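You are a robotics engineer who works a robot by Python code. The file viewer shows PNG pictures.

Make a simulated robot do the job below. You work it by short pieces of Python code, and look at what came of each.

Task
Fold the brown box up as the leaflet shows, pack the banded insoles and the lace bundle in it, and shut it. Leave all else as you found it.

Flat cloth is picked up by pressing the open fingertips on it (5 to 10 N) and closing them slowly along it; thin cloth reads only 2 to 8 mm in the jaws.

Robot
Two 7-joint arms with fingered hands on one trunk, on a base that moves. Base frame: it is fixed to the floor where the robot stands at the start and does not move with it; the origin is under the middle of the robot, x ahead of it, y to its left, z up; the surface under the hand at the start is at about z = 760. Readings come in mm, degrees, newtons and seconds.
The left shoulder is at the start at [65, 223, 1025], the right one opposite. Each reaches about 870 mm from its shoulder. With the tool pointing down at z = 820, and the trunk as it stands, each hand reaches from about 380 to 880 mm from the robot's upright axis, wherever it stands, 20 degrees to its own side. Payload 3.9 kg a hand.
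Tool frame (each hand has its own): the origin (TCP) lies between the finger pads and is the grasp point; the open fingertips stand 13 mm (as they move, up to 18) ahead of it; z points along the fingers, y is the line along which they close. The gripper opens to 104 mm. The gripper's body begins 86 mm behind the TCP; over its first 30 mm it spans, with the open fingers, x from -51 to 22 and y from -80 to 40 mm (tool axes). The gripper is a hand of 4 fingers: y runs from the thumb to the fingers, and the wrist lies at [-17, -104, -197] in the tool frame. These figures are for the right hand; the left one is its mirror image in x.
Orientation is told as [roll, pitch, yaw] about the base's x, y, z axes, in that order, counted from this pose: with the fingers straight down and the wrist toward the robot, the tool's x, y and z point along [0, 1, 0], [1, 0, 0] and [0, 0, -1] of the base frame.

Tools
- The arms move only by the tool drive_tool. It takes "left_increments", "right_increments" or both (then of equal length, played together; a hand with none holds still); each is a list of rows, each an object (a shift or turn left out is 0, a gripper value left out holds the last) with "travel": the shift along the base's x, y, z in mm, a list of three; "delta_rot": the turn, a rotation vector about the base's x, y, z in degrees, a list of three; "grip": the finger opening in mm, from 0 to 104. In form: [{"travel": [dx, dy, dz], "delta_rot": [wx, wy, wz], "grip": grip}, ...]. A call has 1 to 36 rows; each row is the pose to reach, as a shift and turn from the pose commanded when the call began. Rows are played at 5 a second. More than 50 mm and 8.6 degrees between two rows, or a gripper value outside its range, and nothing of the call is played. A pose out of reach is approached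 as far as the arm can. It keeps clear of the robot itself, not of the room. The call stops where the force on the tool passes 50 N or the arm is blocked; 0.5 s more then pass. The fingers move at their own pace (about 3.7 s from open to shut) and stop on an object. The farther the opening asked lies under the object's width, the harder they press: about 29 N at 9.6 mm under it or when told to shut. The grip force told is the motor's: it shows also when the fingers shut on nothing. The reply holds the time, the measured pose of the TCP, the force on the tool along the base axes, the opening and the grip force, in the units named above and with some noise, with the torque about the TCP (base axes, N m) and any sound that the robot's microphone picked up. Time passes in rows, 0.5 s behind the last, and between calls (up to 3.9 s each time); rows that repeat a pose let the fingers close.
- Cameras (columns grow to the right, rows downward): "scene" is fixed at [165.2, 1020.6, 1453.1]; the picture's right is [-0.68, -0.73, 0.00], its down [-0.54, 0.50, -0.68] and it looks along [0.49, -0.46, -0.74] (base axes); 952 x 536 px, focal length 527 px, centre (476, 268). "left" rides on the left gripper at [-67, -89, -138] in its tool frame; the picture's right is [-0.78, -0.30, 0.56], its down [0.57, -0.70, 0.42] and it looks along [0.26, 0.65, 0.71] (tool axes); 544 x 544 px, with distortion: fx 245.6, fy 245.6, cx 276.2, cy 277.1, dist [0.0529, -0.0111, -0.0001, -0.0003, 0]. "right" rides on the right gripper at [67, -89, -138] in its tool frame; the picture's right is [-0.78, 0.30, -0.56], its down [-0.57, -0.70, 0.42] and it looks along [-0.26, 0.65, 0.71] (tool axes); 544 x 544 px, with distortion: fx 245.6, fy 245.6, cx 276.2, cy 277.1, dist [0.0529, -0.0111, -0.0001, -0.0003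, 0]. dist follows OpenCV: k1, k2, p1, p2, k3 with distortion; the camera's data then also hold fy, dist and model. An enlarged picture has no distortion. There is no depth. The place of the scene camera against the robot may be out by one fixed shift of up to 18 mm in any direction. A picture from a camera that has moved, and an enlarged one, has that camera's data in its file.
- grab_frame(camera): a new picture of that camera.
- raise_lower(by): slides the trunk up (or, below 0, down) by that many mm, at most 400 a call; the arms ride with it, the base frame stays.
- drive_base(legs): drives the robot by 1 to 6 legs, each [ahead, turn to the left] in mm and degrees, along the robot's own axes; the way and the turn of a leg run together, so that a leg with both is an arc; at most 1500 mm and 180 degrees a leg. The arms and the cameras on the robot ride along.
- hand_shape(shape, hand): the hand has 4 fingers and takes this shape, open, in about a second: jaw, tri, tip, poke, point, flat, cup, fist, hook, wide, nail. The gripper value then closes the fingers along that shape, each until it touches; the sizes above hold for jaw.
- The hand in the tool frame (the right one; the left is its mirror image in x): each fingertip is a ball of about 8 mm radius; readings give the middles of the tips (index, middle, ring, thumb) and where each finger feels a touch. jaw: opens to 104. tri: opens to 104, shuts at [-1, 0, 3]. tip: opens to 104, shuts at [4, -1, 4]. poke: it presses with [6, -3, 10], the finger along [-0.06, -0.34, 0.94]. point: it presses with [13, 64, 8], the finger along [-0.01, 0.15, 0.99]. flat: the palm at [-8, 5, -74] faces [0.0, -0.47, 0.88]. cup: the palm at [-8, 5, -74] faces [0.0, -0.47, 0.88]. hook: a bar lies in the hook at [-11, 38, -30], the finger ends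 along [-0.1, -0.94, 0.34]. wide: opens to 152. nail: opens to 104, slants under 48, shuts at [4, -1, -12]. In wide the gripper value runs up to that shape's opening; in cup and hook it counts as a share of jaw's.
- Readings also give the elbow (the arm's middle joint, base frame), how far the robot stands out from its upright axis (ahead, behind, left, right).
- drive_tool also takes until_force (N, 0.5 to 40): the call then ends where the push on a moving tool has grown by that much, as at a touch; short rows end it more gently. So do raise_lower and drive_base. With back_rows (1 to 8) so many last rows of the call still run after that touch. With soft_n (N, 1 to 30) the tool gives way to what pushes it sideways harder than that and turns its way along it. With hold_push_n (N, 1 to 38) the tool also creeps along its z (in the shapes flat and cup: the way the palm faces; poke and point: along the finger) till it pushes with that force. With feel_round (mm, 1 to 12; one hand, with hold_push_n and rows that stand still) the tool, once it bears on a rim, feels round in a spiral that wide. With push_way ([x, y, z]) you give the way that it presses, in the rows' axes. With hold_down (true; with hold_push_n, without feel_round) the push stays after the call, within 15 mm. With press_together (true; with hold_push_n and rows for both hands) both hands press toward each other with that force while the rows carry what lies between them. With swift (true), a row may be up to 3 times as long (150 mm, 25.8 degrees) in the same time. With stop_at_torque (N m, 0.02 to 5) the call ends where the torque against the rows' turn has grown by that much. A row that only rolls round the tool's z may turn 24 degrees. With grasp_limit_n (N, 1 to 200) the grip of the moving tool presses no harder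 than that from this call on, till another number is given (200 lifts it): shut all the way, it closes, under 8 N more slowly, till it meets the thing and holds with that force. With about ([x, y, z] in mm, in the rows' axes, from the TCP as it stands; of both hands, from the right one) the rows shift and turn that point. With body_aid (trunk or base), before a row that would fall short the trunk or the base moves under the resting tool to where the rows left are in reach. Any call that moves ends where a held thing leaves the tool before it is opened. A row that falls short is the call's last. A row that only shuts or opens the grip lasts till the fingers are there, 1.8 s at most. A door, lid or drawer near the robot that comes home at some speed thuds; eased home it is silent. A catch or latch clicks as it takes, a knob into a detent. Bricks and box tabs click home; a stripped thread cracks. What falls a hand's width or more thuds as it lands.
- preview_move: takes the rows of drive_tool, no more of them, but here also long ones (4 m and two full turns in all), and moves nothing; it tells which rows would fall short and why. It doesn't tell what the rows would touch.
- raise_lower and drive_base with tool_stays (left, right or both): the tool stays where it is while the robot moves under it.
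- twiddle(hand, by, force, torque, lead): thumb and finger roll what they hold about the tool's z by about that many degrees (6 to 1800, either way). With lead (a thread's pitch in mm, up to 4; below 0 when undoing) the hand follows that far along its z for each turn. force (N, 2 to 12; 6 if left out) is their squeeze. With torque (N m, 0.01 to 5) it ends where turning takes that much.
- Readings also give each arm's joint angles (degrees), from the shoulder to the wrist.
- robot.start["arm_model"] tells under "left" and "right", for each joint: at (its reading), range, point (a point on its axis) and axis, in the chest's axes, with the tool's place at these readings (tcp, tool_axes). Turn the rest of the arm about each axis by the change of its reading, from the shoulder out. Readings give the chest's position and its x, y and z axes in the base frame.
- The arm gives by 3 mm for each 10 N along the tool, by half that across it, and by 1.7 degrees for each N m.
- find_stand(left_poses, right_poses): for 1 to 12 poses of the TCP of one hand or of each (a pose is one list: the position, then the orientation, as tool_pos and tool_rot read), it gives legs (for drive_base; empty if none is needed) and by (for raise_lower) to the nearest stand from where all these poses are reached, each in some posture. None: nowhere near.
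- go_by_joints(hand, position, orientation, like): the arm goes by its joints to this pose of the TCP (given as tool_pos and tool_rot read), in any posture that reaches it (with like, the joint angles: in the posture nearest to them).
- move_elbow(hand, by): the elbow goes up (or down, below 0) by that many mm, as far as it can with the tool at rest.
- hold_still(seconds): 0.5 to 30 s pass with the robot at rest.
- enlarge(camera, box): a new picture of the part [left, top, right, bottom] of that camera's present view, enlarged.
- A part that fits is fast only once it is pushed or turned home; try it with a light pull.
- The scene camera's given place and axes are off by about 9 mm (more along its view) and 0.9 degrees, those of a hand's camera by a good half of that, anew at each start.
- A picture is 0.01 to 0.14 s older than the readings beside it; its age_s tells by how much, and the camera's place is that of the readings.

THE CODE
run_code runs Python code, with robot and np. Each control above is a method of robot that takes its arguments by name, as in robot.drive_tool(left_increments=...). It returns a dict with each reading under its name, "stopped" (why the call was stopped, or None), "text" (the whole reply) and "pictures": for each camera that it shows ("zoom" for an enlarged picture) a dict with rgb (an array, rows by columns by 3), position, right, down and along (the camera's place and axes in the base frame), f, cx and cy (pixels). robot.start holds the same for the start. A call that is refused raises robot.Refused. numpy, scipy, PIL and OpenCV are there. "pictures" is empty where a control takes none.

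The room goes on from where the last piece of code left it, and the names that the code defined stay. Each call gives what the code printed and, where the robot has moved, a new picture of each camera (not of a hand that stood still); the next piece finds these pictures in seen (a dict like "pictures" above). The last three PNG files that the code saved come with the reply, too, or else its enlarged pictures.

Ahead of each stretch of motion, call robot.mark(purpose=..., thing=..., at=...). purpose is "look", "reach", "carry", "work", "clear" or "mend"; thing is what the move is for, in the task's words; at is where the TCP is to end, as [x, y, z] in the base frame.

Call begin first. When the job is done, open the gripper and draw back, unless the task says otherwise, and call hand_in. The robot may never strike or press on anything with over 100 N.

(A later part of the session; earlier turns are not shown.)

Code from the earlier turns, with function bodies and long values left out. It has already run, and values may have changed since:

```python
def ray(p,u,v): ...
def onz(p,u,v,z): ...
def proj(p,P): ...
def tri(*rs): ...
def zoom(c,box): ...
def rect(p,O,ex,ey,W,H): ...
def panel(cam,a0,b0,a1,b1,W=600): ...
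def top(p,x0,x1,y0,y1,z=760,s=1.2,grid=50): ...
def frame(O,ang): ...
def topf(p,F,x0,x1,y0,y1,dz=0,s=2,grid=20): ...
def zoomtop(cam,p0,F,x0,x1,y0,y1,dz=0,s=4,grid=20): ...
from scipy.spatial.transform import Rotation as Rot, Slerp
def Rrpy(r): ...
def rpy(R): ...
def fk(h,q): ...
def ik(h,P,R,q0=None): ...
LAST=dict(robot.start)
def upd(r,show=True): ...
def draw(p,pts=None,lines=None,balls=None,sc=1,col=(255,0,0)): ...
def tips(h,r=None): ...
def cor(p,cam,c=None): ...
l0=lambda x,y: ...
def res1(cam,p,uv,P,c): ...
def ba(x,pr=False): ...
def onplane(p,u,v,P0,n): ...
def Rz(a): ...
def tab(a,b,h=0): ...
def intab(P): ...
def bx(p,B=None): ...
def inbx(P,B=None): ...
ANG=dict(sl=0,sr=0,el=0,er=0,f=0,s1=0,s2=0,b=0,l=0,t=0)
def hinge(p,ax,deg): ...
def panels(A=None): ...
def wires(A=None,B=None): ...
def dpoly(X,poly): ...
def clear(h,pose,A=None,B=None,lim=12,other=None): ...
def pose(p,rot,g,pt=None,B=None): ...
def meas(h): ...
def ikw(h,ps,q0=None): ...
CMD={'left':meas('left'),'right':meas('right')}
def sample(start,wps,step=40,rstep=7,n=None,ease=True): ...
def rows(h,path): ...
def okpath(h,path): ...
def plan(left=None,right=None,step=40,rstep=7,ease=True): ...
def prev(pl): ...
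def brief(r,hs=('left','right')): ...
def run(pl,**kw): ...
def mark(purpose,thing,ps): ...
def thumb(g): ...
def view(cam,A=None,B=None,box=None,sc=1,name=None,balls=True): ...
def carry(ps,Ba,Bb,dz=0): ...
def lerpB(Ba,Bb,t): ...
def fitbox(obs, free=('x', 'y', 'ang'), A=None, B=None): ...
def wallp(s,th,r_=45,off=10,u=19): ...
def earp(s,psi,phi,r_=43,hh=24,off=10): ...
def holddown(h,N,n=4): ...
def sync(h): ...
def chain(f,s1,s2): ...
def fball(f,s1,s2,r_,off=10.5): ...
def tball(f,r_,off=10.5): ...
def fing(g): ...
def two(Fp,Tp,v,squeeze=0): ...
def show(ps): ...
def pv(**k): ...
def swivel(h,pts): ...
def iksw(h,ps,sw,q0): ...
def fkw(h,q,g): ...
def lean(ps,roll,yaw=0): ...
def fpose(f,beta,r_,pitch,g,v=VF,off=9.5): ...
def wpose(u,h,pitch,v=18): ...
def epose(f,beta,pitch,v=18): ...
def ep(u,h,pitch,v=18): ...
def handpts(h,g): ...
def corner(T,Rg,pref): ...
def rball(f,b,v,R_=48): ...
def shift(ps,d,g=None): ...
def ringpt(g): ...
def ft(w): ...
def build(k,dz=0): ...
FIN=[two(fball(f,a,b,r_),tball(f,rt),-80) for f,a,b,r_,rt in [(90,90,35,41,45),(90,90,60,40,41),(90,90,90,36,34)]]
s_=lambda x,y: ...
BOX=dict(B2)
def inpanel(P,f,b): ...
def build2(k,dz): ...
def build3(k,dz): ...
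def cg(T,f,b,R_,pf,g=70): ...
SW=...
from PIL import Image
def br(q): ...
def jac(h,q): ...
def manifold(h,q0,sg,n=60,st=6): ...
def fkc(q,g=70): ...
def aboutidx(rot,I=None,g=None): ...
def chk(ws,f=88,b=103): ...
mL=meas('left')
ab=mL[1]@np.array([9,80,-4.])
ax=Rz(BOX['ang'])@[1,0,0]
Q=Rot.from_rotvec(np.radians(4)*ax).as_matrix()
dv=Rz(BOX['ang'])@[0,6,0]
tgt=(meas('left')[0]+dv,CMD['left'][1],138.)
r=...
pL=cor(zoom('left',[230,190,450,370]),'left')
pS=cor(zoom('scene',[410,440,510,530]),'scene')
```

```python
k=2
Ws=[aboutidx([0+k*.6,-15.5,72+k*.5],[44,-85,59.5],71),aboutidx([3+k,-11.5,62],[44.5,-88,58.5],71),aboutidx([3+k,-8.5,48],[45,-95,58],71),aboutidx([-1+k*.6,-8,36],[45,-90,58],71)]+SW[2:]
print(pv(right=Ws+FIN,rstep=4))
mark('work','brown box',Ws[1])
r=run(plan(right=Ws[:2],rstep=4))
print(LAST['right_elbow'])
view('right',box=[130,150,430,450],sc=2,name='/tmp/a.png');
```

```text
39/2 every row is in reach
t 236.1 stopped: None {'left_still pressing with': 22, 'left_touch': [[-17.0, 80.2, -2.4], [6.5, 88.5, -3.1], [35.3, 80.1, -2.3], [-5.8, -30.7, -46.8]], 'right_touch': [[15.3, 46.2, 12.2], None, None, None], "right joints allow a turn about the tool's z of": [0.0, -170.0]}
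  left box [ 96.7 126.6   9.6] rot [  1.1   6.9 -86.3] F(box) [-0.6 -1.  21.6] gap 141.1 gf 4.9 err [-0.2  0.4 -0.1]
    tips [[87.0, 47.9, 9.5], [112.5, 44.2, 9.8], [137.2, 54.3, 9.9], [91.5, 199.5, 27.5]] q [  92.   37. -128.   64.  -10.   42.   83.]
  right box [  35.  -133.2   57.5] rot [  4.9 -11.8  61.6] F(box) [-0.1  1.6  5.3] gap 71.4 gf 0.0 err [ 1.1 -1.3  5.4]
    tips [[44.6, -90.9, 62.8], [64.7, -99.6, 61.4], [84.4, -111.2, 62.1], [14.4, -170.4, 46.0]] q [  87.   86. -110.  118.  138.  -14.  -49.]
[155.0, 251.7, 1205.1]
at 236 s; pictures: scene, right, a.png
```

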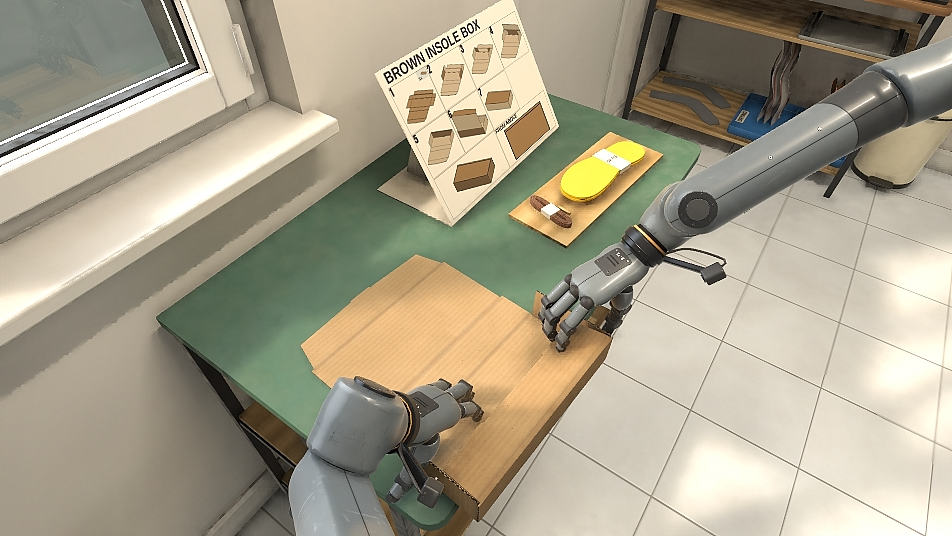

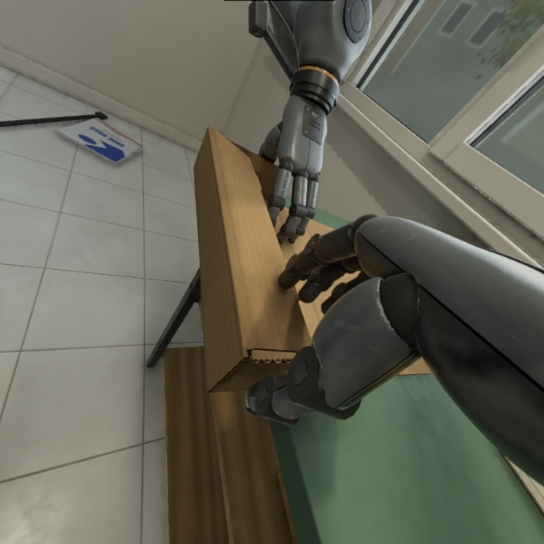

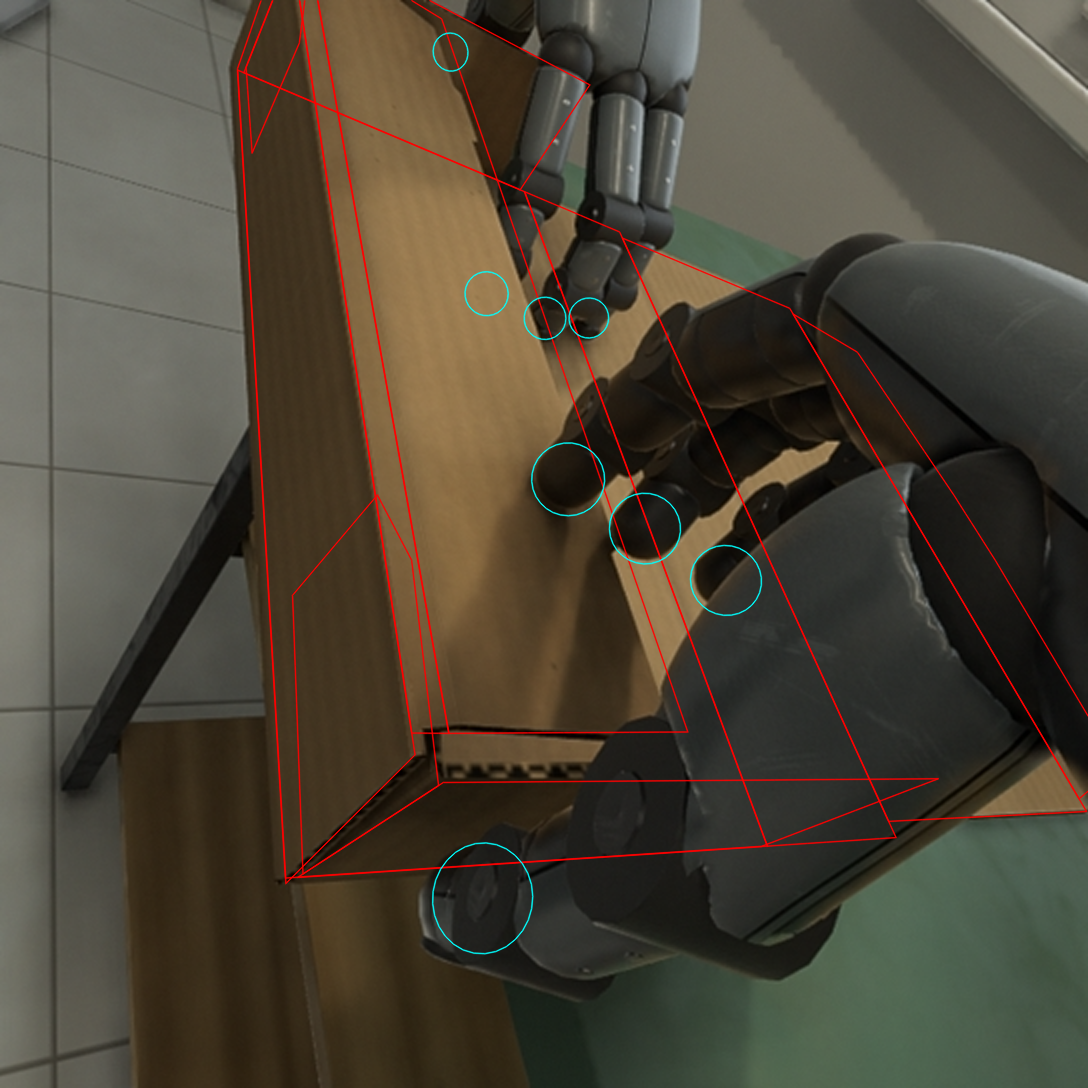

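```python
W2=[aboutidx([2.5,-9.5,48],[45,-95,57],71),aboutidx([-1.5,-9,36],[45,-90,56.5],71),shift(SW[2],[0,0,-3]),shift(aboutidx([0,-14,0],[45,-75,59],45),[0,0,-3.5])]
chk(W2,88,106);print(pv(right=W2+FIN,rstep=6))
mark('work','brown box',W2[-1])
r=run(plan(right=W2,rstep=6))
print(LAST['right_elbow'])
ANG.update(s2=15)
view('right',box=[100,120,460,480],sc=2,name='/tmp/a.png');view('left',box=[150,20,470,340],sc=2,name='/tmp/b.png');
```

```text
(array([  23.8, -135.2,   52.6]), array([ 2.5, -9.5, 48. ]), 71) F [[46.0, -96.0, 9.0], [62.0, -110.0, 10.0], [76.0, -125.0, 17.0]] T [  -5. -167.   43.] ['sider-thumb 3', 'earr-thumb 3', 'front-thumb 5', 'inner-index -4']
  (array([  15.6, -124.8,   53.2]), array([-1.5, -9. , 36. ]), 71) F [[47.0, -91.0, 8.0], [58.0, -108.0, 10.0], [69.0, -126.0, 18.0]] T [ -19. -150.   44.] ['inner-index -5']
  (array([  13.3, -109.5,   52.7]), array([ -4.8, -12.9,  17.6]), 54.0) F [[46.0, -90.0, 7.0], [51.0, -110.0, 11.0], [55.0, -130.0, 17.0]] T [ -19. -120.   42.] ['inner-index -5']
  (array([ 13.9, -86. ,  51.3]), array([  0., -14.,   0.]), 45) F [[46.0, -76.0, 6.0], [46.0, -97.0, 6.0], [44.0, -118.0, 10.0]] T [-15. -86.  41.] ['inner-index -6']
23/1 every row is in reach
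t 240.4 stopped: None {'left_still pressing with': 22, 'left_touch': [[-16.4, 79.8, -2.6], [6.9, 88.7, -4.3], [35.0, 80.4, -2.1], [-5.6, -31.1, -45.8]], 'right_touch': [[11.9, 28.0, 10.8], [-11.0, 31.7, 12.7], None, None], "right joints allow a turn about the tool's z of": [70.0, -310.0]}
  left box [ 96.7 126.7   9.7] rot [  1.3   6.9 -86.3] F(box) [ 0.   0.4 21.5] gap 141.1 gf 5.0 err [-0.2  0.5  0. ]
    tips [[87.0, 48.0, 9.5], [112.5, 44.3, 9.9], [137.2, 54.4, 10.1], [91.5, 199.6, 27.6]] q [  92.   37. -128.   65.  -10.   42.   83.]
  right box [ 14.  -87.9  53.9] rot [ -0.3 -14.5  -0.2] F(box) [ 1.1 -1.8  3.9] gap 43.9 gf 0.0 err [ 0.1 -1.9  2.6]
    tips [[44.1, -79.2, 57.5], [46.9, -98.7, 58.9], [40.0, -120.0, 61.1], [-11.8, -87.9, 44.4]] q [ 22.  58. -60. 132.  -6. -79.  86.]
[104.0, 262.6, 973.3]
at 240 s; pictures: scene, right, a.png, b.png
```

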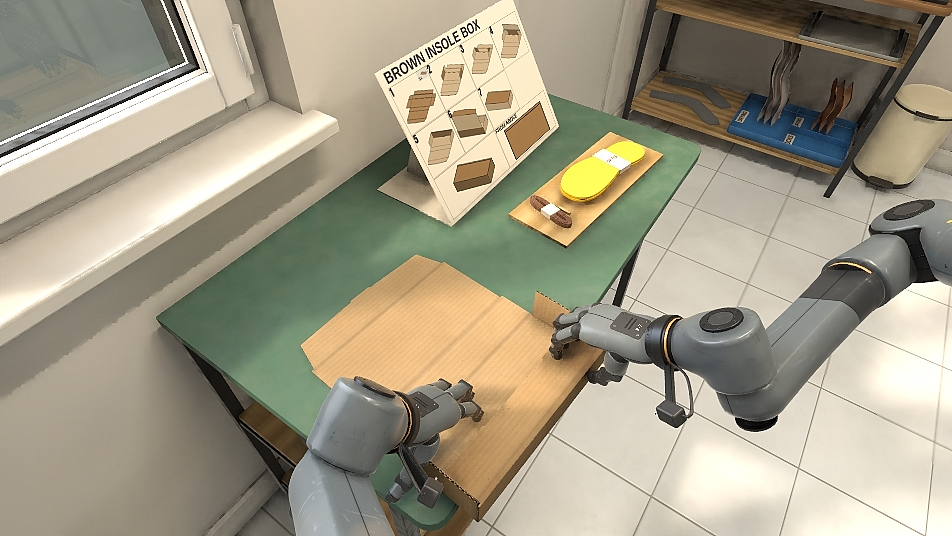

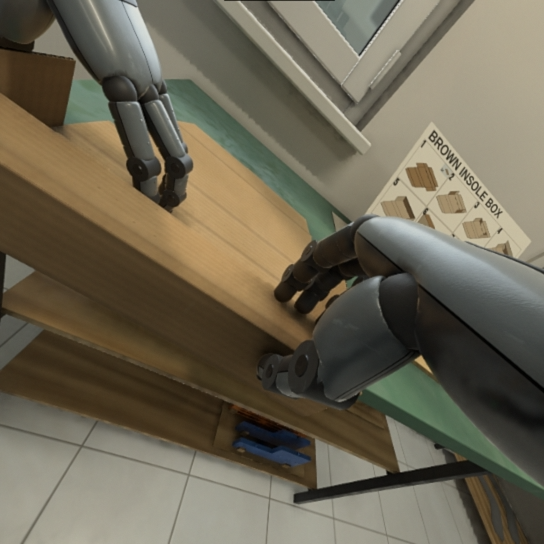

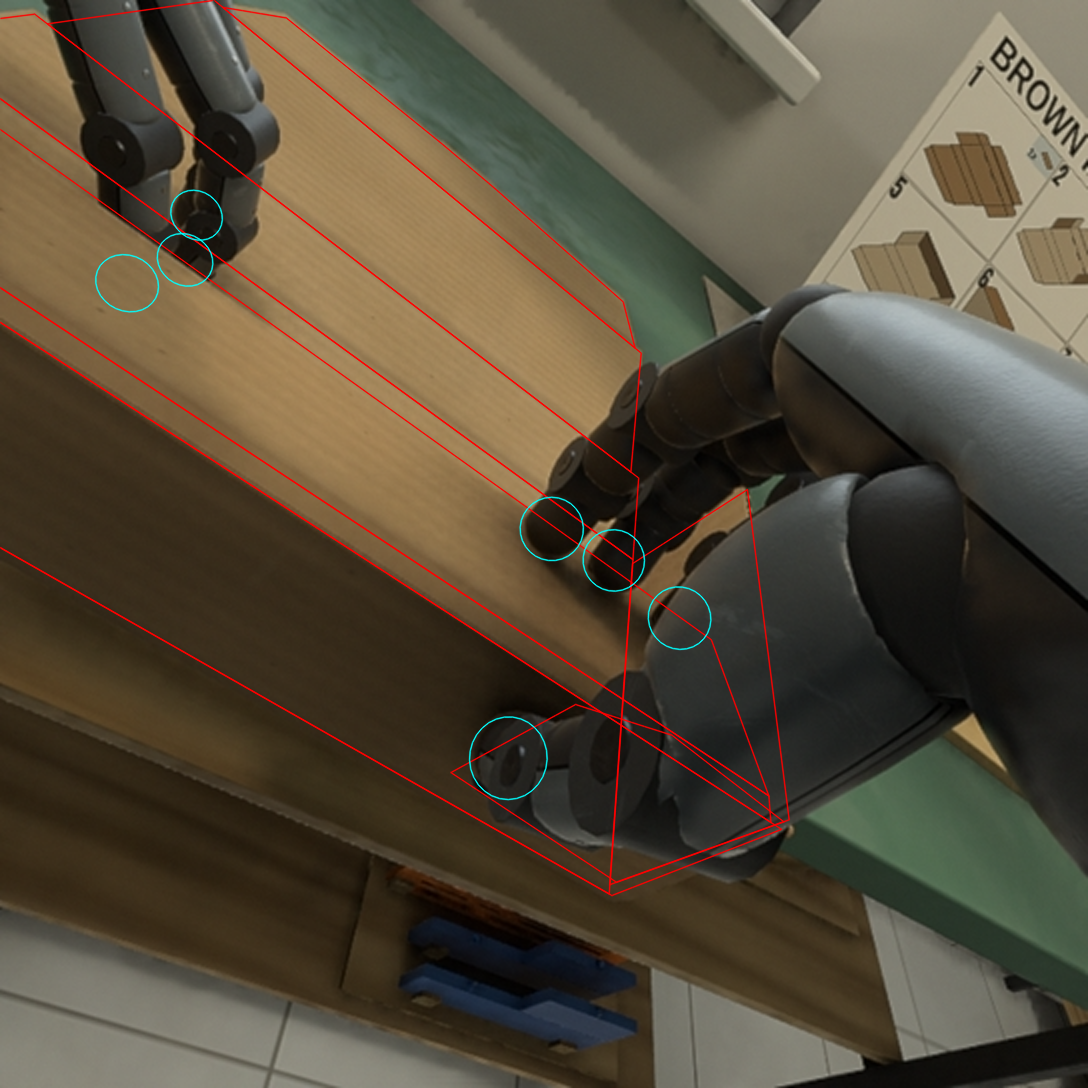

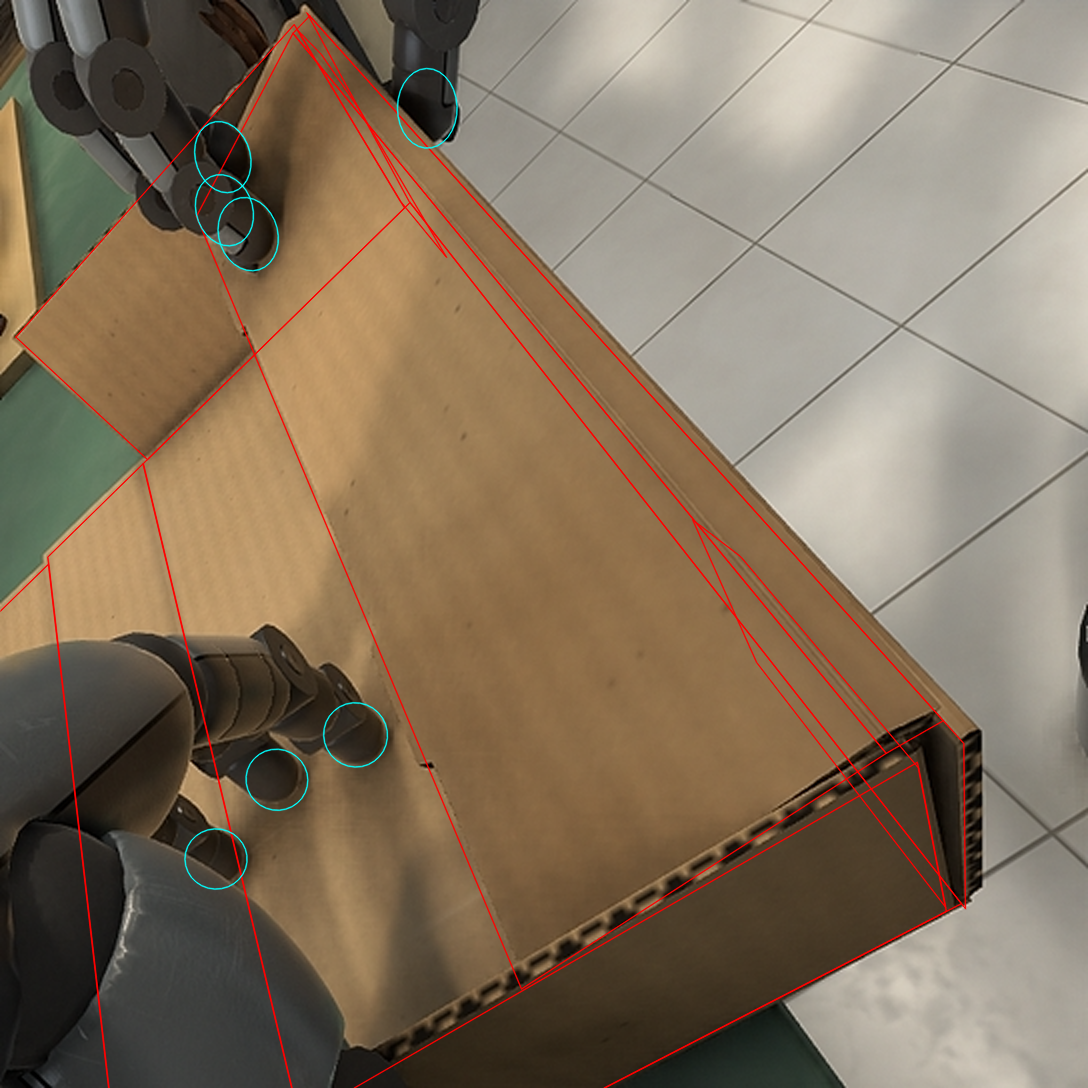

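```python
FIN=[two(fball(90,100,b-100,r_,10.5),np.array([-12.,0,th]),-87) for b,r_,th in((130,39,42),(152,40,37),(168,40,31))]
FIN.append(pose([2.5,-87,22],[0,10,0],10,[0,0,3.4]))
FIN=[shift(w,[0,0,-1]) for w in FIN]
for w,b in zip(FIN,(130,152,168,180)): print(show(w),ft(w),clear('right',w,dict(f=90,s1=100,s2=b-100),lim=5))
print(pv(right=FIN))
mark('work','brown box',FIN[-1])
pl=plan(right=FIN,step=4,rstep=4);e=FIN[-1]
pl['right']+=[(e[0],e[1],0.)]*2
r=run(pl,grasp_limit_n=22)
print([l for l in r['text'].split('\n') if 'sound' in l.lower() or 'click' in l.lower()])
ANG.update(f=90,s1=90,s2=90)
view('left',box=[150,20,470,340],sc=2,name='/tmp/b.png');
```

```text
(array([ 15.5, -87. ,  44.3]), array([-0. ,  0.2, -0. ]), np.float64(38.5)) [[43.0, -77.0, 41.0], [43.0, -98.0, 40.0], [43.0, -119.0, 44.0]] ['front-thumb 3', 'strip-thumb 3', 'inner-index -1']
(array([ 11.8, -87. ,  35.1]), array([-0. , 10.4, -0. ]), np.float64(30.7)) [[34.0, -77.0, 27.0], [34.0, -98.0, 27.0], [35.0, -119.0, 31.0]] ['front-thumb 0', 'strip-thumb1 1', 'inner-middle 0']
(array([  7.3, -87. ,  28.8]), array([ 0. , 13.8,  0. ]), np.float64(21.6)) [[25.0, -77.0, 21.0], [25.0, -98.0, 20.0], [26.0, -119.0, 24.0]] ['front-thumb1 -1', 'strip-thumb1 -1', 'inner-middle 1']
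(array([  3.1, -87. ,  24.3]), array([-0., 10.,  0.]), 10) [[15.0, -77.0, 19.0], [15.0, -98.0, 18.0], [16.0, -119.0, 22.0]] ['earr-middle 5', 'front-thumb 1', 'strip-thumb1 3', 'inner-middle 1']
10/1 every row is in reach
t 248.7 stopped: None {'left_mean force': [-1.92, -0.37, 22.42], 'left_still pressing with': 22, 'left_touch': [[-16.4, 79.8, -3.0], [6.8, 88.6, -4.3], [35.0, 80.8, -1.8], [-6.0, -31.1, -46.3]], 'right_mean force': [3.8, 0.73, 2.86], 'right_touch': [[9.2, 19.7, 7.7], [-10.8, 21.1, 6.5], [-32.2, 19.5, 4.7], None], "right joints allow a turn about the tool's z of": [90.0, -240.0]}
  left box [ 96.7 126.7   9.6] rot [  1.2   6.9 -86.4] F(box) [-1.6  0.2 22. ] gap 141.1 gf 4.6 err [-0.2  0.5 -0.1]
    tips [[86.9, 48.0, 9.4], [112.4, 44.3, 9.8], [137.1, 54.3, 10.0], [91.6, 199.6, 27.5]] q [  92.   37. -128.   64.  -10.   42.   83.]
  right box [  3.7 -86.6  26.5] rot [0.  9.8 0. ] F(box) [ 4.1 -0.6  2.8] gap 34.6 gf 5.5 err [0.7 0.4 2.2]
    tips [[27.5, -77.1, 18.4], [30.2, -97.7, 17.9], [27.1, -118.5, 22.4], [-17.6, -86.8, 28.4]] q [ 28.  55. -53. 127.  28. -84.  76.]
[]
at 249 s; pictures: scene, right, b.png
```

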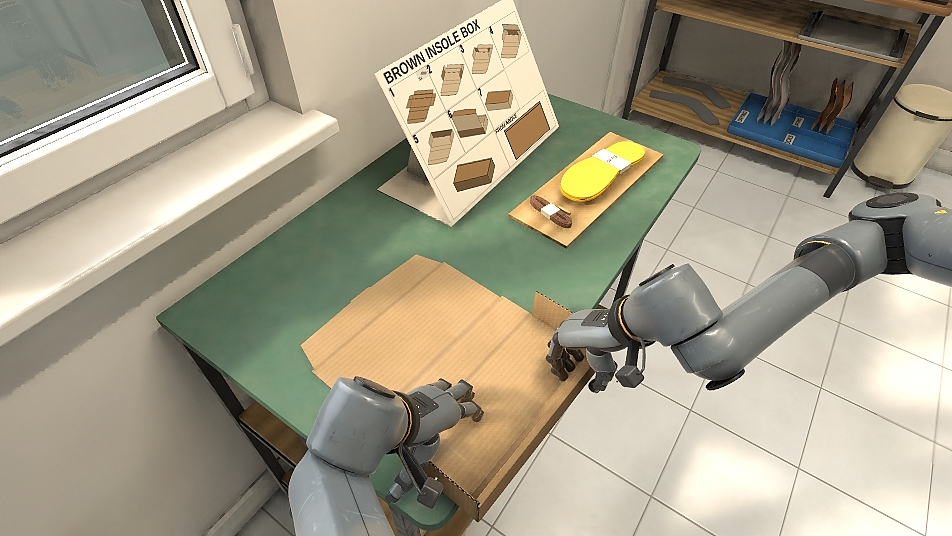

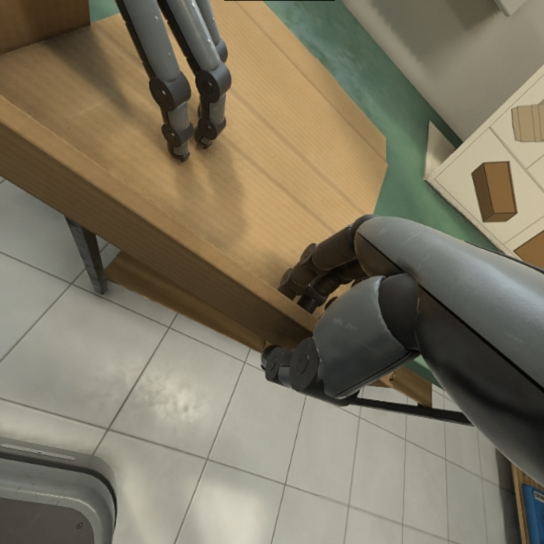

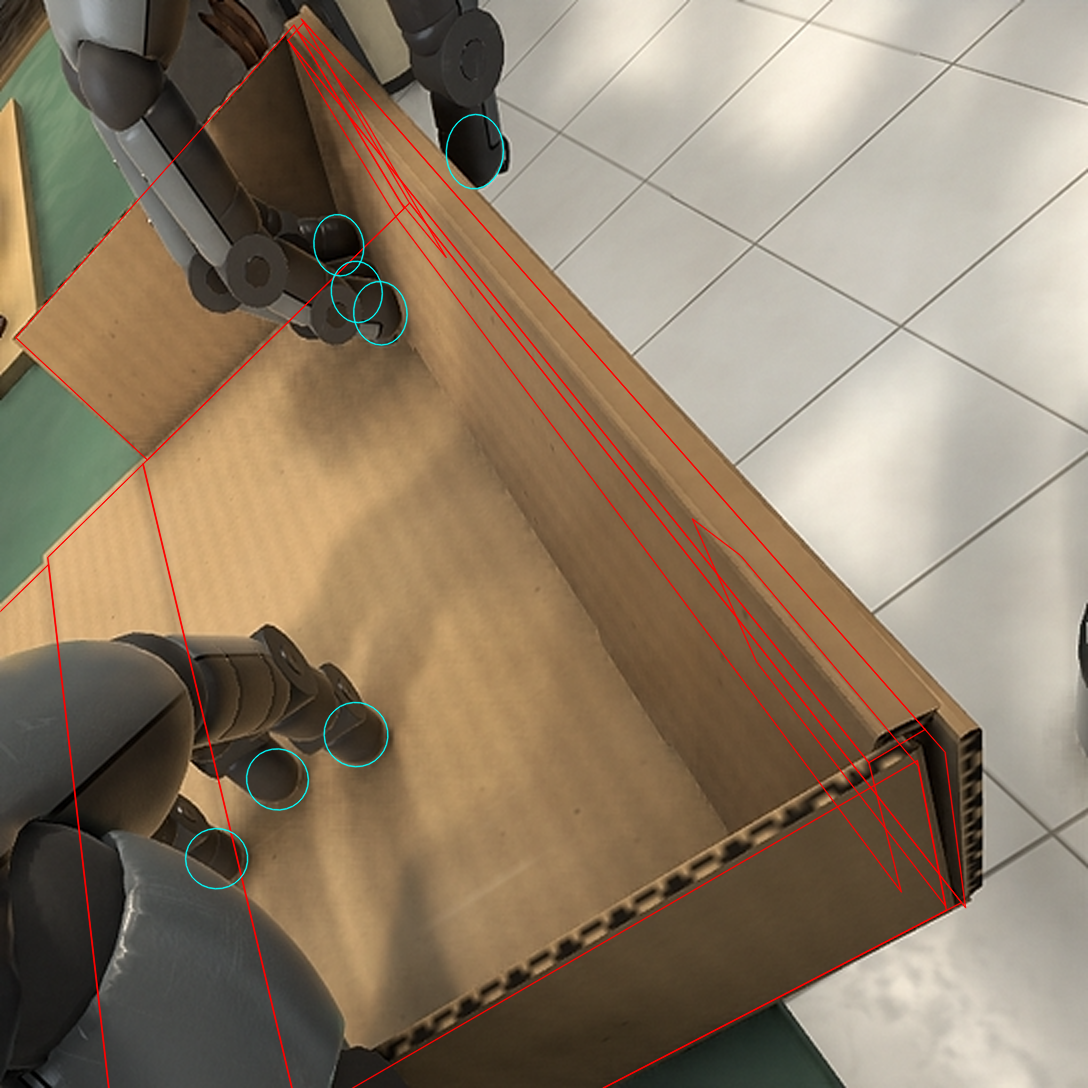

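```python
print(r['text'])
r=upd(robot.drive_tool(right_increments=[dict(grip=0)]*2),False);brief(r)
view('left',box=[150,20,470,340],sc=2,name='/tmp/b.png');
```

```text
clock: 248.7
left_tool_pos: [389.0, 858.6, 769.4]
left_tool_rot: [1.2, 6.9, -79.2]
left_ft_force: [-1.6, 0.0, 22.0]
left_mean force: [-1.92, -0.37, 22.42]
left_still pressing with: 22
left_ft_torque: [-1.88, -0.53, -0.16]
left_finger_gap: 141.1
left_grasp_force: 4.6
left_shape: wide
left_fingertips: [[-14.6, 77.4, -9.5], [10.6, 82.6, -10.0], [35.9, 74.2, -8.6], [-0.3, -74.7, -9.0]]
left_touch: [[-16.4, 79.8, -3.0], [6.8, 88.6, -4.3], [35.0, 80.8, -1.8], [-6.0, -31.1, -46.3]]
left_joint angles: [91.6, 36.7, -127.9, 64.5, -10.0, 42.2, 83.1]
left_elbow: [108.2, 1028.5, 1161.1]
right_tool_pos: [323.4, 635.3, 786.3]
right_tool_rot: [0.0, 9.8, 7.2]
right_ft_force: [4.1, -0.1, 2.8]
right_mean force: [3.8, 0.73, 2.86]
right_ft_torque: [0.01, -0.06, 0.03]
right_finger_gap: 34.6
right_grasp_force: 5.5
right_shape: jaw
right_fingertips: [[9.5, 24.8, 3.9], [-11.1, 27.5, 4.0], [-31.9, 23.7, 0.1], [-0.1, -21.3, 1.8]]
right_touch: [[9.2, 19.7, 7.7], [-10.8, 21.1, 6.5], [-32.2, 19.5, 4.7], -]
right_joint angles: [27.9, 55.2, -53.3, 127.0, 27.8, -84.1, 75.8]
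right_elbow: [132.7, 283.2, 979.1]
right joints allow a turn about the tool's z of: [90.0, -240.0]
trunk travel left (down, up): [-580.0, 360.0]
robot x, y, heading: [-181.2, 653.4, 14.4]
stands out: [661.0, 241.0, 367.0, 507.0]
chest position: [-181.6, 652.8, 1127.4]
chest axes: [[0.9682, 0.2501, 0.0027], [-0.2501, 0.9682, -0.0002], [-0.0026, -0.0005, 1.0]]
t 251.4 stopped: None {'left_mean force': [-1.76, -0.25, 22.39], 'left_still pressing with': 22, 'left_touch': [[-16.8, 79.8, -3.3], [6.6, 87.4, -4.2], [34.6, 79.7, -2.2], [-5.2, -31.0, -45.8]], 'right_mean force': [4.21, 1.2, 1.92], 'right_touch': [[8.9, 19.1, 6.5], [-10.7, 19.7, 7.3], [-32.2, 18.2, 4.1], None], "right joints allow a turn about the tool's z of": [90.0, -240.0]}
  left box [ 96.8 126.7   9.6] rot [  1.2   6.9 -86.4] F(box) [-1.6  0.4 23.3] gap 141.1 gf 4.9 err [-0.1  0.5 -0.1]
    tips [[87.0, 48.0, 9.4], [112.5, 44.3, 9.8], [137.2, 54.3, 10.0], [91.7, 199.6, 27.5]] q [  92.   37. -128.   65.  -10.   42.   83.]
  right box [  4.  -86.7  26.1] rot [0.  9.9 0. ] F(box) [4.3 1.3 0.6] gap 33.1 gf 4.5 err [1.  0.3 1.8]
    tips [[26.8, -77.8, 19.2], [29.6, -96.9, 17.8], [25.4, -118.7, 20.4], [-14.9, -85.9, 27.2]] q [ 28.  55. -53. 127.  28. -84.  76.]
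at 252 s; pictures: scene, b.png
```

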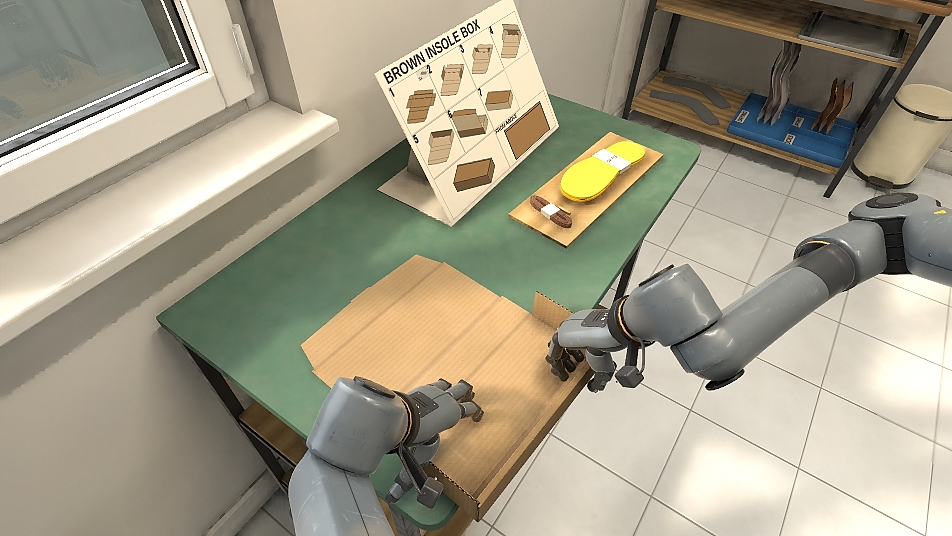

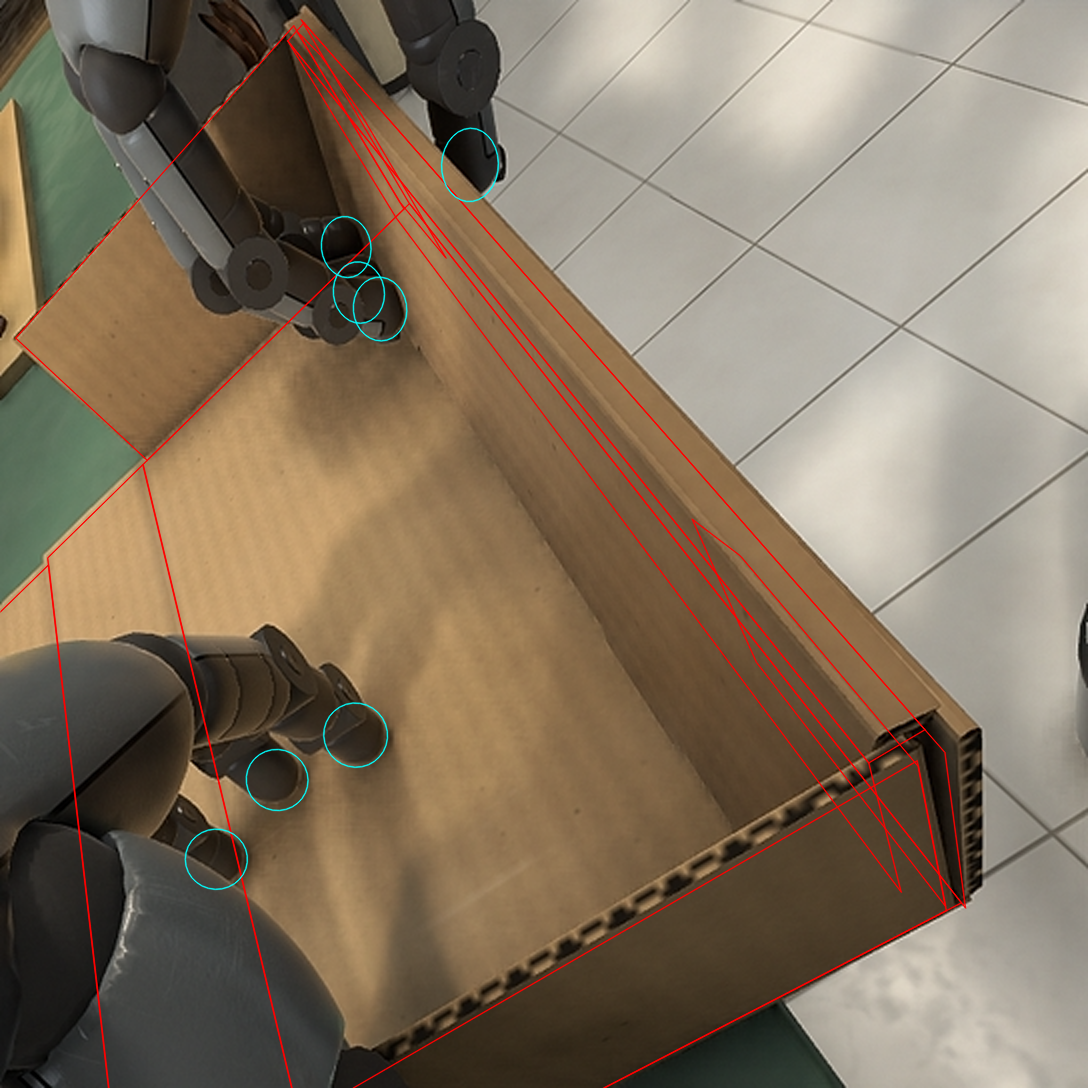

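```python
r=upd(robot.hold_still(seconds=3),False);brief(r)
view('left',box=[150,20,470,340],sc=2,name='/tmp/b.png');
```

```text
t 256.6 stopped: None {'left_mean force': [-1.65, -0.34, 22.7], 'left_still pressing with': 22, 'left_touch': [[-16.9, 79.6, -3.1], [7.0, 87.9, -3.7], [34.7, 79.4, -2.2], [-6.6, -31.0, -45.3]], 'right_mean force': [4.28, 1.34, 0.94], 'right_touch': [[8.5, 16.7, 6.7], [-11.0, 17.9, 7.7], [-32.0, 16.2, 2.8], None]}
  left box [ 96.8 126.7   9.6] rot [  1.2   6.9 -86.4] F(box) [-1.6  0.2 22.6] gap 141.1 gf 4.8 err [-0.1  0.5 -0.1]
    tips [[87.0, 48.0, 9.4], [112.5, 44.3, 9.8], [137.2, 54.3, 10.0], [91.7, 199.6, 27.5]] q [  92.   37. -128.   65.  -10.   42.   83.]
  right box [  4.1 -86.7  25.8] rot [0.  9.9 0. ] F(box) [2.9 0.9 0.9] gap 29.3 gf 5.5 err [1.  0.3 1.5]
    tips [[26.9, -78.1, 17.9], [27.6, -98.7, 17.9], [25.6, -117.9, 22.6], [-14.2, -85.7, 26.6]] q [ 28.  55. -53. 127.  28. -84.  76.]
at 257 s; pictures: scene, right, b.png
```

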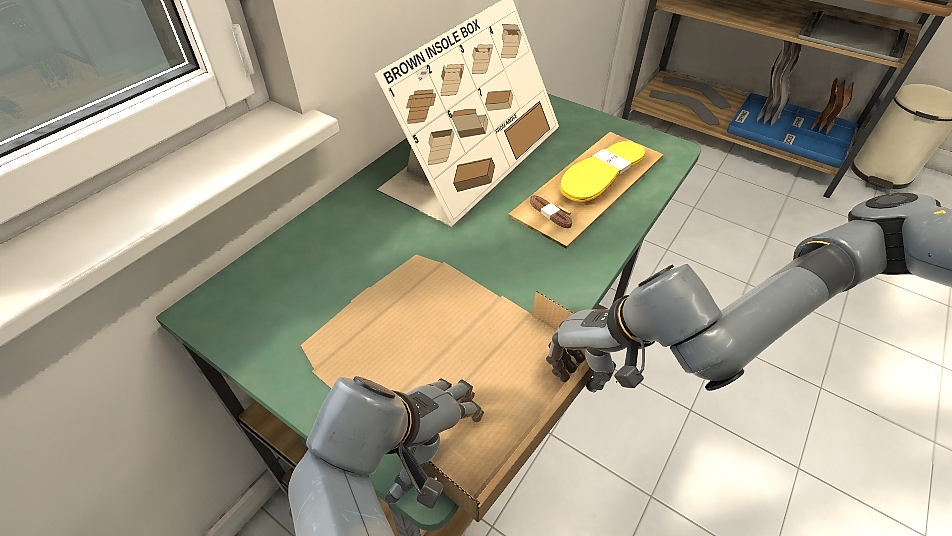

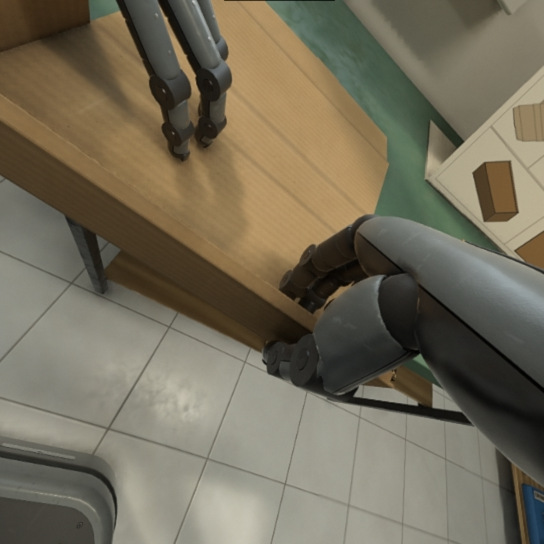

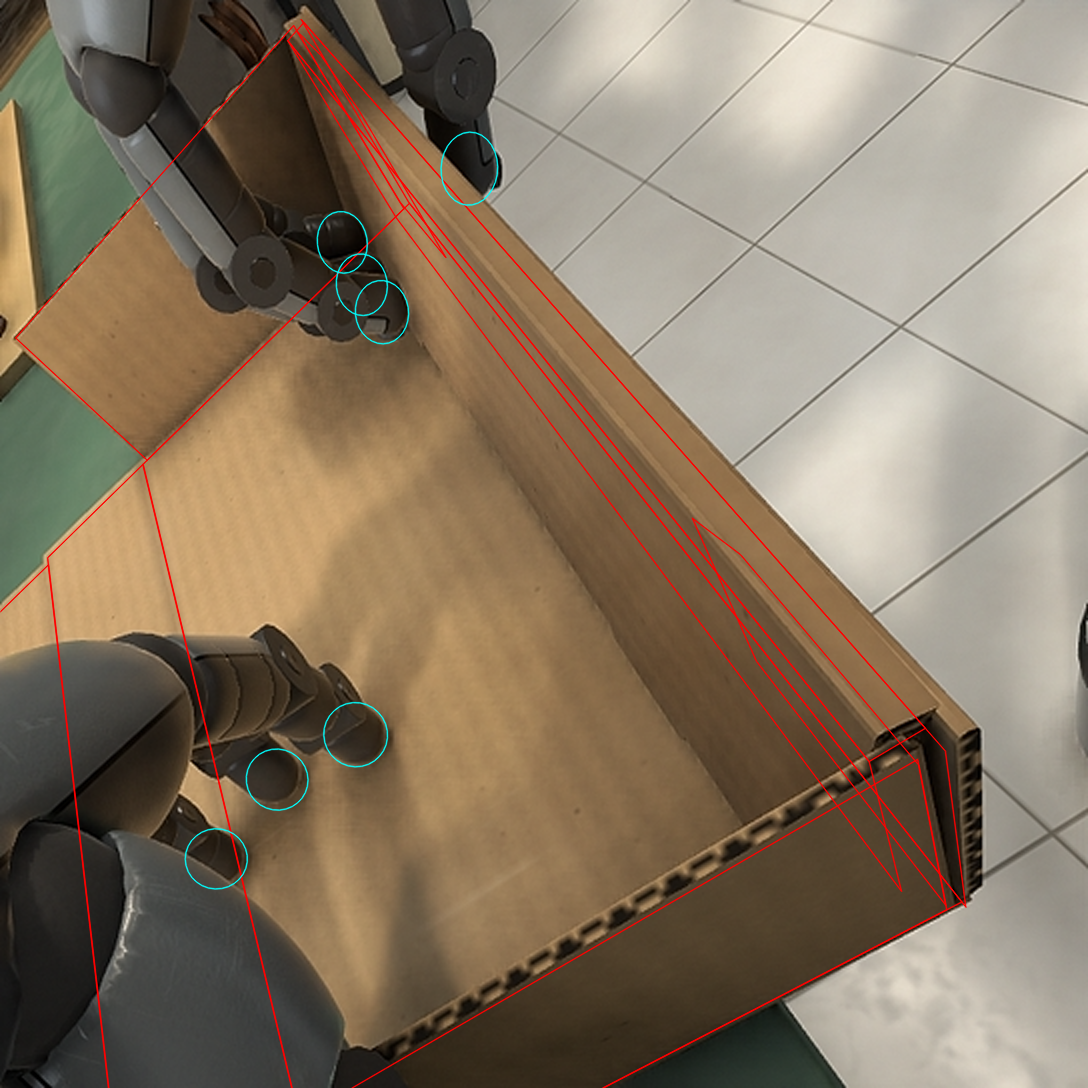

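```python
e=shift(CMD['right'],[4,0,0],0.)
mark('work','brown box',e)
r=run({'right':[e]*5},grasp_limit_n=200)
view('left',box=[150,20,470,340],sc=2,name='/tmp/b.png');
```

```text
t 258.5 stopped: None {'left_mean force': [-1.38, -0.27, 22.38], 'left_still pressing with': 22, 'left_touch': [[-16.8, 80.1, -3.0], [6.5, 88.8, -4.0], [35.4, 80.1, -2.6], [-6.1, -30.7, -46.0]], 'right_mean force': [2.33, 1.11, 1.21], 'right_touch': [[7.9, 14.1, 6.1], [-11.3, 13.8, 7.0], None, [1.2, -7.6, -0.5]], "right joints allow a turn about the tool's z of": [90.0, -240.0]}
  left box [ 96.7 126.6   9.6] rot [  1.2   6.9 -86.4] F(box) [-0.8 -0.2 21.9] gap 141.1 gf 5.1 err [-0.2  0.4 -0.1]
    tips [[86.9, 47.9, 9.4], [112.3, 44.2, 9.8], [137.1, 54.2, 10.0], [91.6, 199.5, 27.5]] q [  92.   37. -128.   64.  -10.   42.   83.]
  right box [  4.9 -86.6  25.3] rot [ 0.2 10.1 -0.1] F(box) [1.2 1.6 0.1] gap 23.8 gf 10.5 err [-2.2  0.4  1. ]
    tips [[22.7, -78.3, 17.5], [23.0, -97.2, 17.3], [23.3, -117.9, 21.8], [-10.9, -84.7, 25.8]] q [ 28.  55. -53. 126.  28. -84.  75.]
at 259 s; pictures: scene, right, b.png
```

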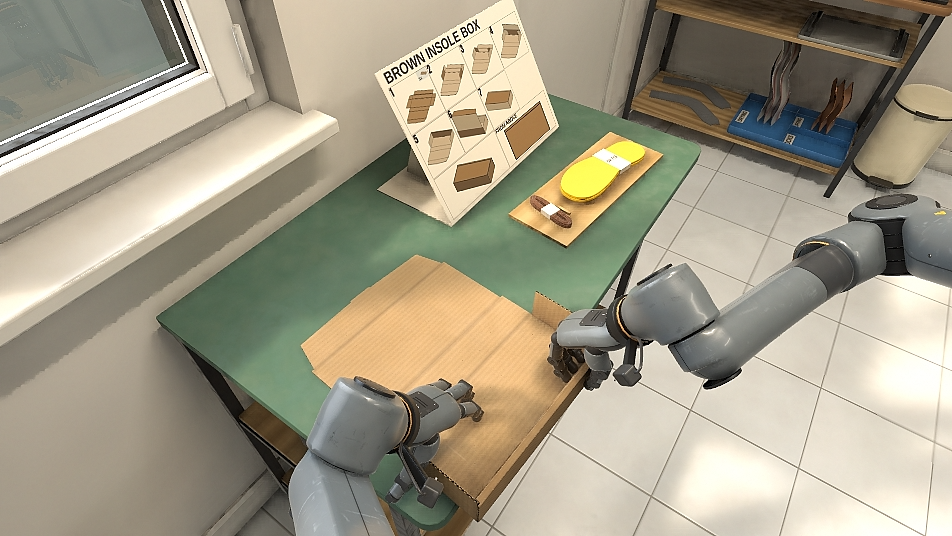

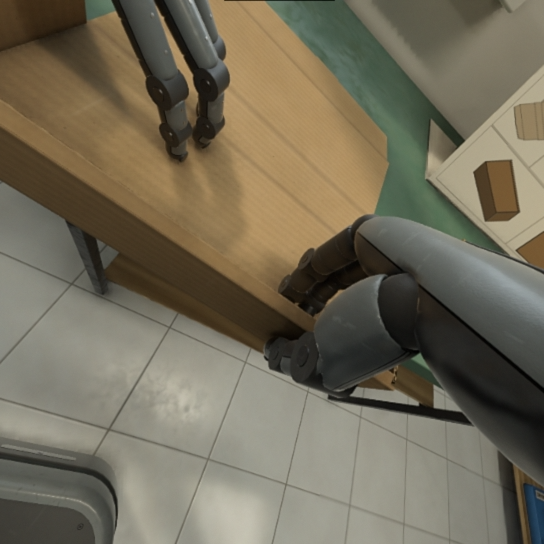

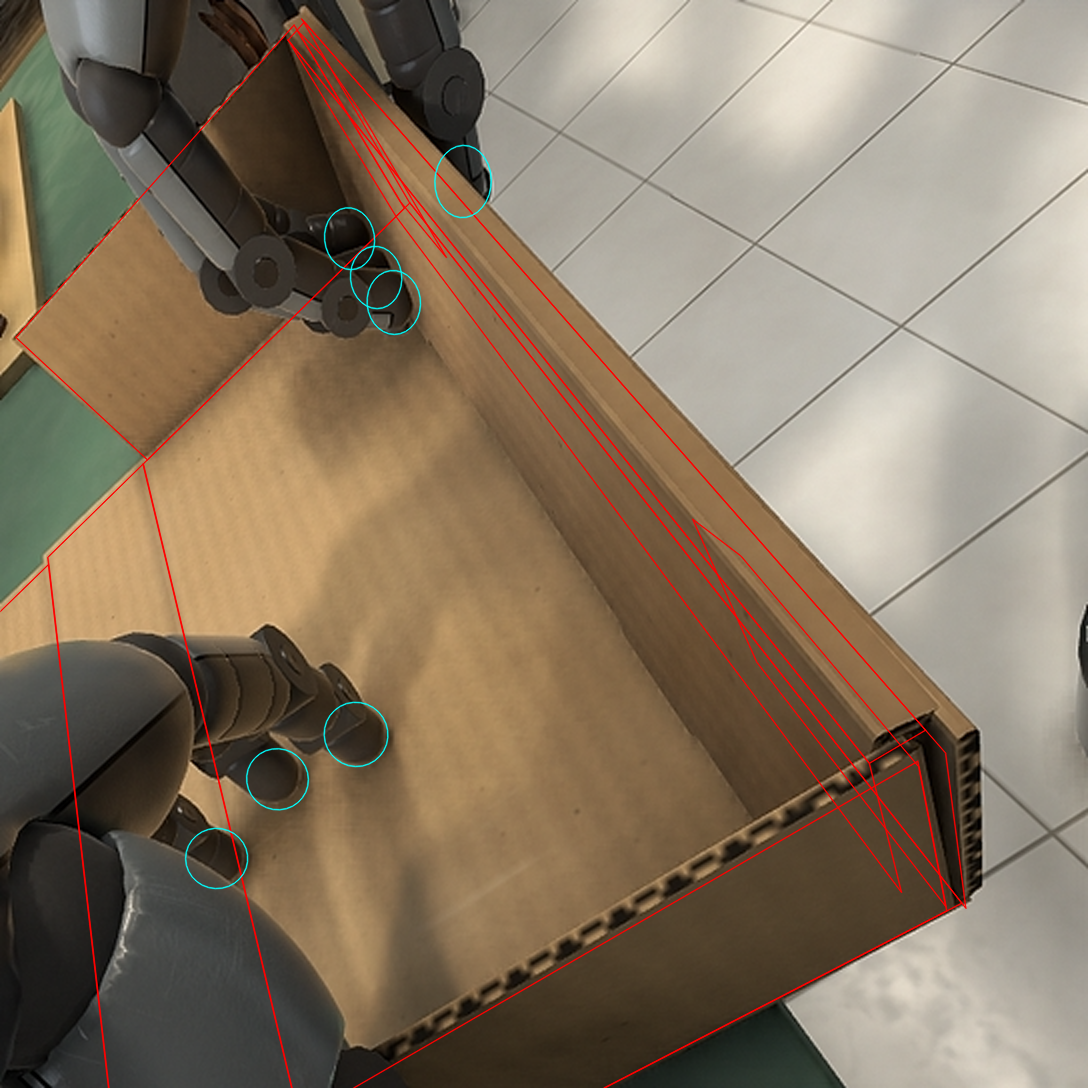

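```python
e=shift(CMD['right'],[-2,0,0],0.)
r=run({'right':[e]*6})
view('left',box=[150,20,470,340],sc=2,name='/tmp/b.png');
```

```text
t 261.0 stopped: None {'left_mean force': [-0.18, -0.42, 21.6], 'left_still pressing with': 22, 'left_touch': [[-16.9, 79.9, -2.8], [6.4, 87.9, -3.6], [35.2, 78.7, -1.0], [-5.5, -30.9, -46.1]], 'right_mean force': [-3.78, -0.11, 0.24], 'right_touch': [[7.4, 6.5, 3.3], [-10.6, 6.2, 4.6], [-30.8, 7.0, -0.2], [0.3, -3.3, 1.1]], "right joints allow a turn about the tool's z of": [90.0, -240.0]}
  left box [ 97.  126.6   9.7] rot [  1.3   7.  -86.1] F(box) [ 0.2 -0.8 21.4] gap 141.1 gf 5.0 err [0.  0.4 0. ]
    tips [[87.6, 47.8, 9.4], [113.1, 44.2, 9.8], [137.7, 54.4, 10.0], [91.5, 199.4, 27.7]] q [  92.   37. -128.   64.  -10.   42.   83.]
  right box [  1.6 -88.2  24.9] rot [ 0.2 10.1 -0.1] F(box) [-4.   0.5  1. ] gap 9.8 gf 29.3 err [-3.5 -1.2  0.6]
    tips [[12.2, -79.9, 19.9], [14.7, -99.1, 18.8], [14.7, -119.6, 23.8], [-7.2, -88.7, 25.3]] q [ 28.  55. -53. 127.  28. -84.  76.]
at 261 s; pictures: scene, right, b.png
```

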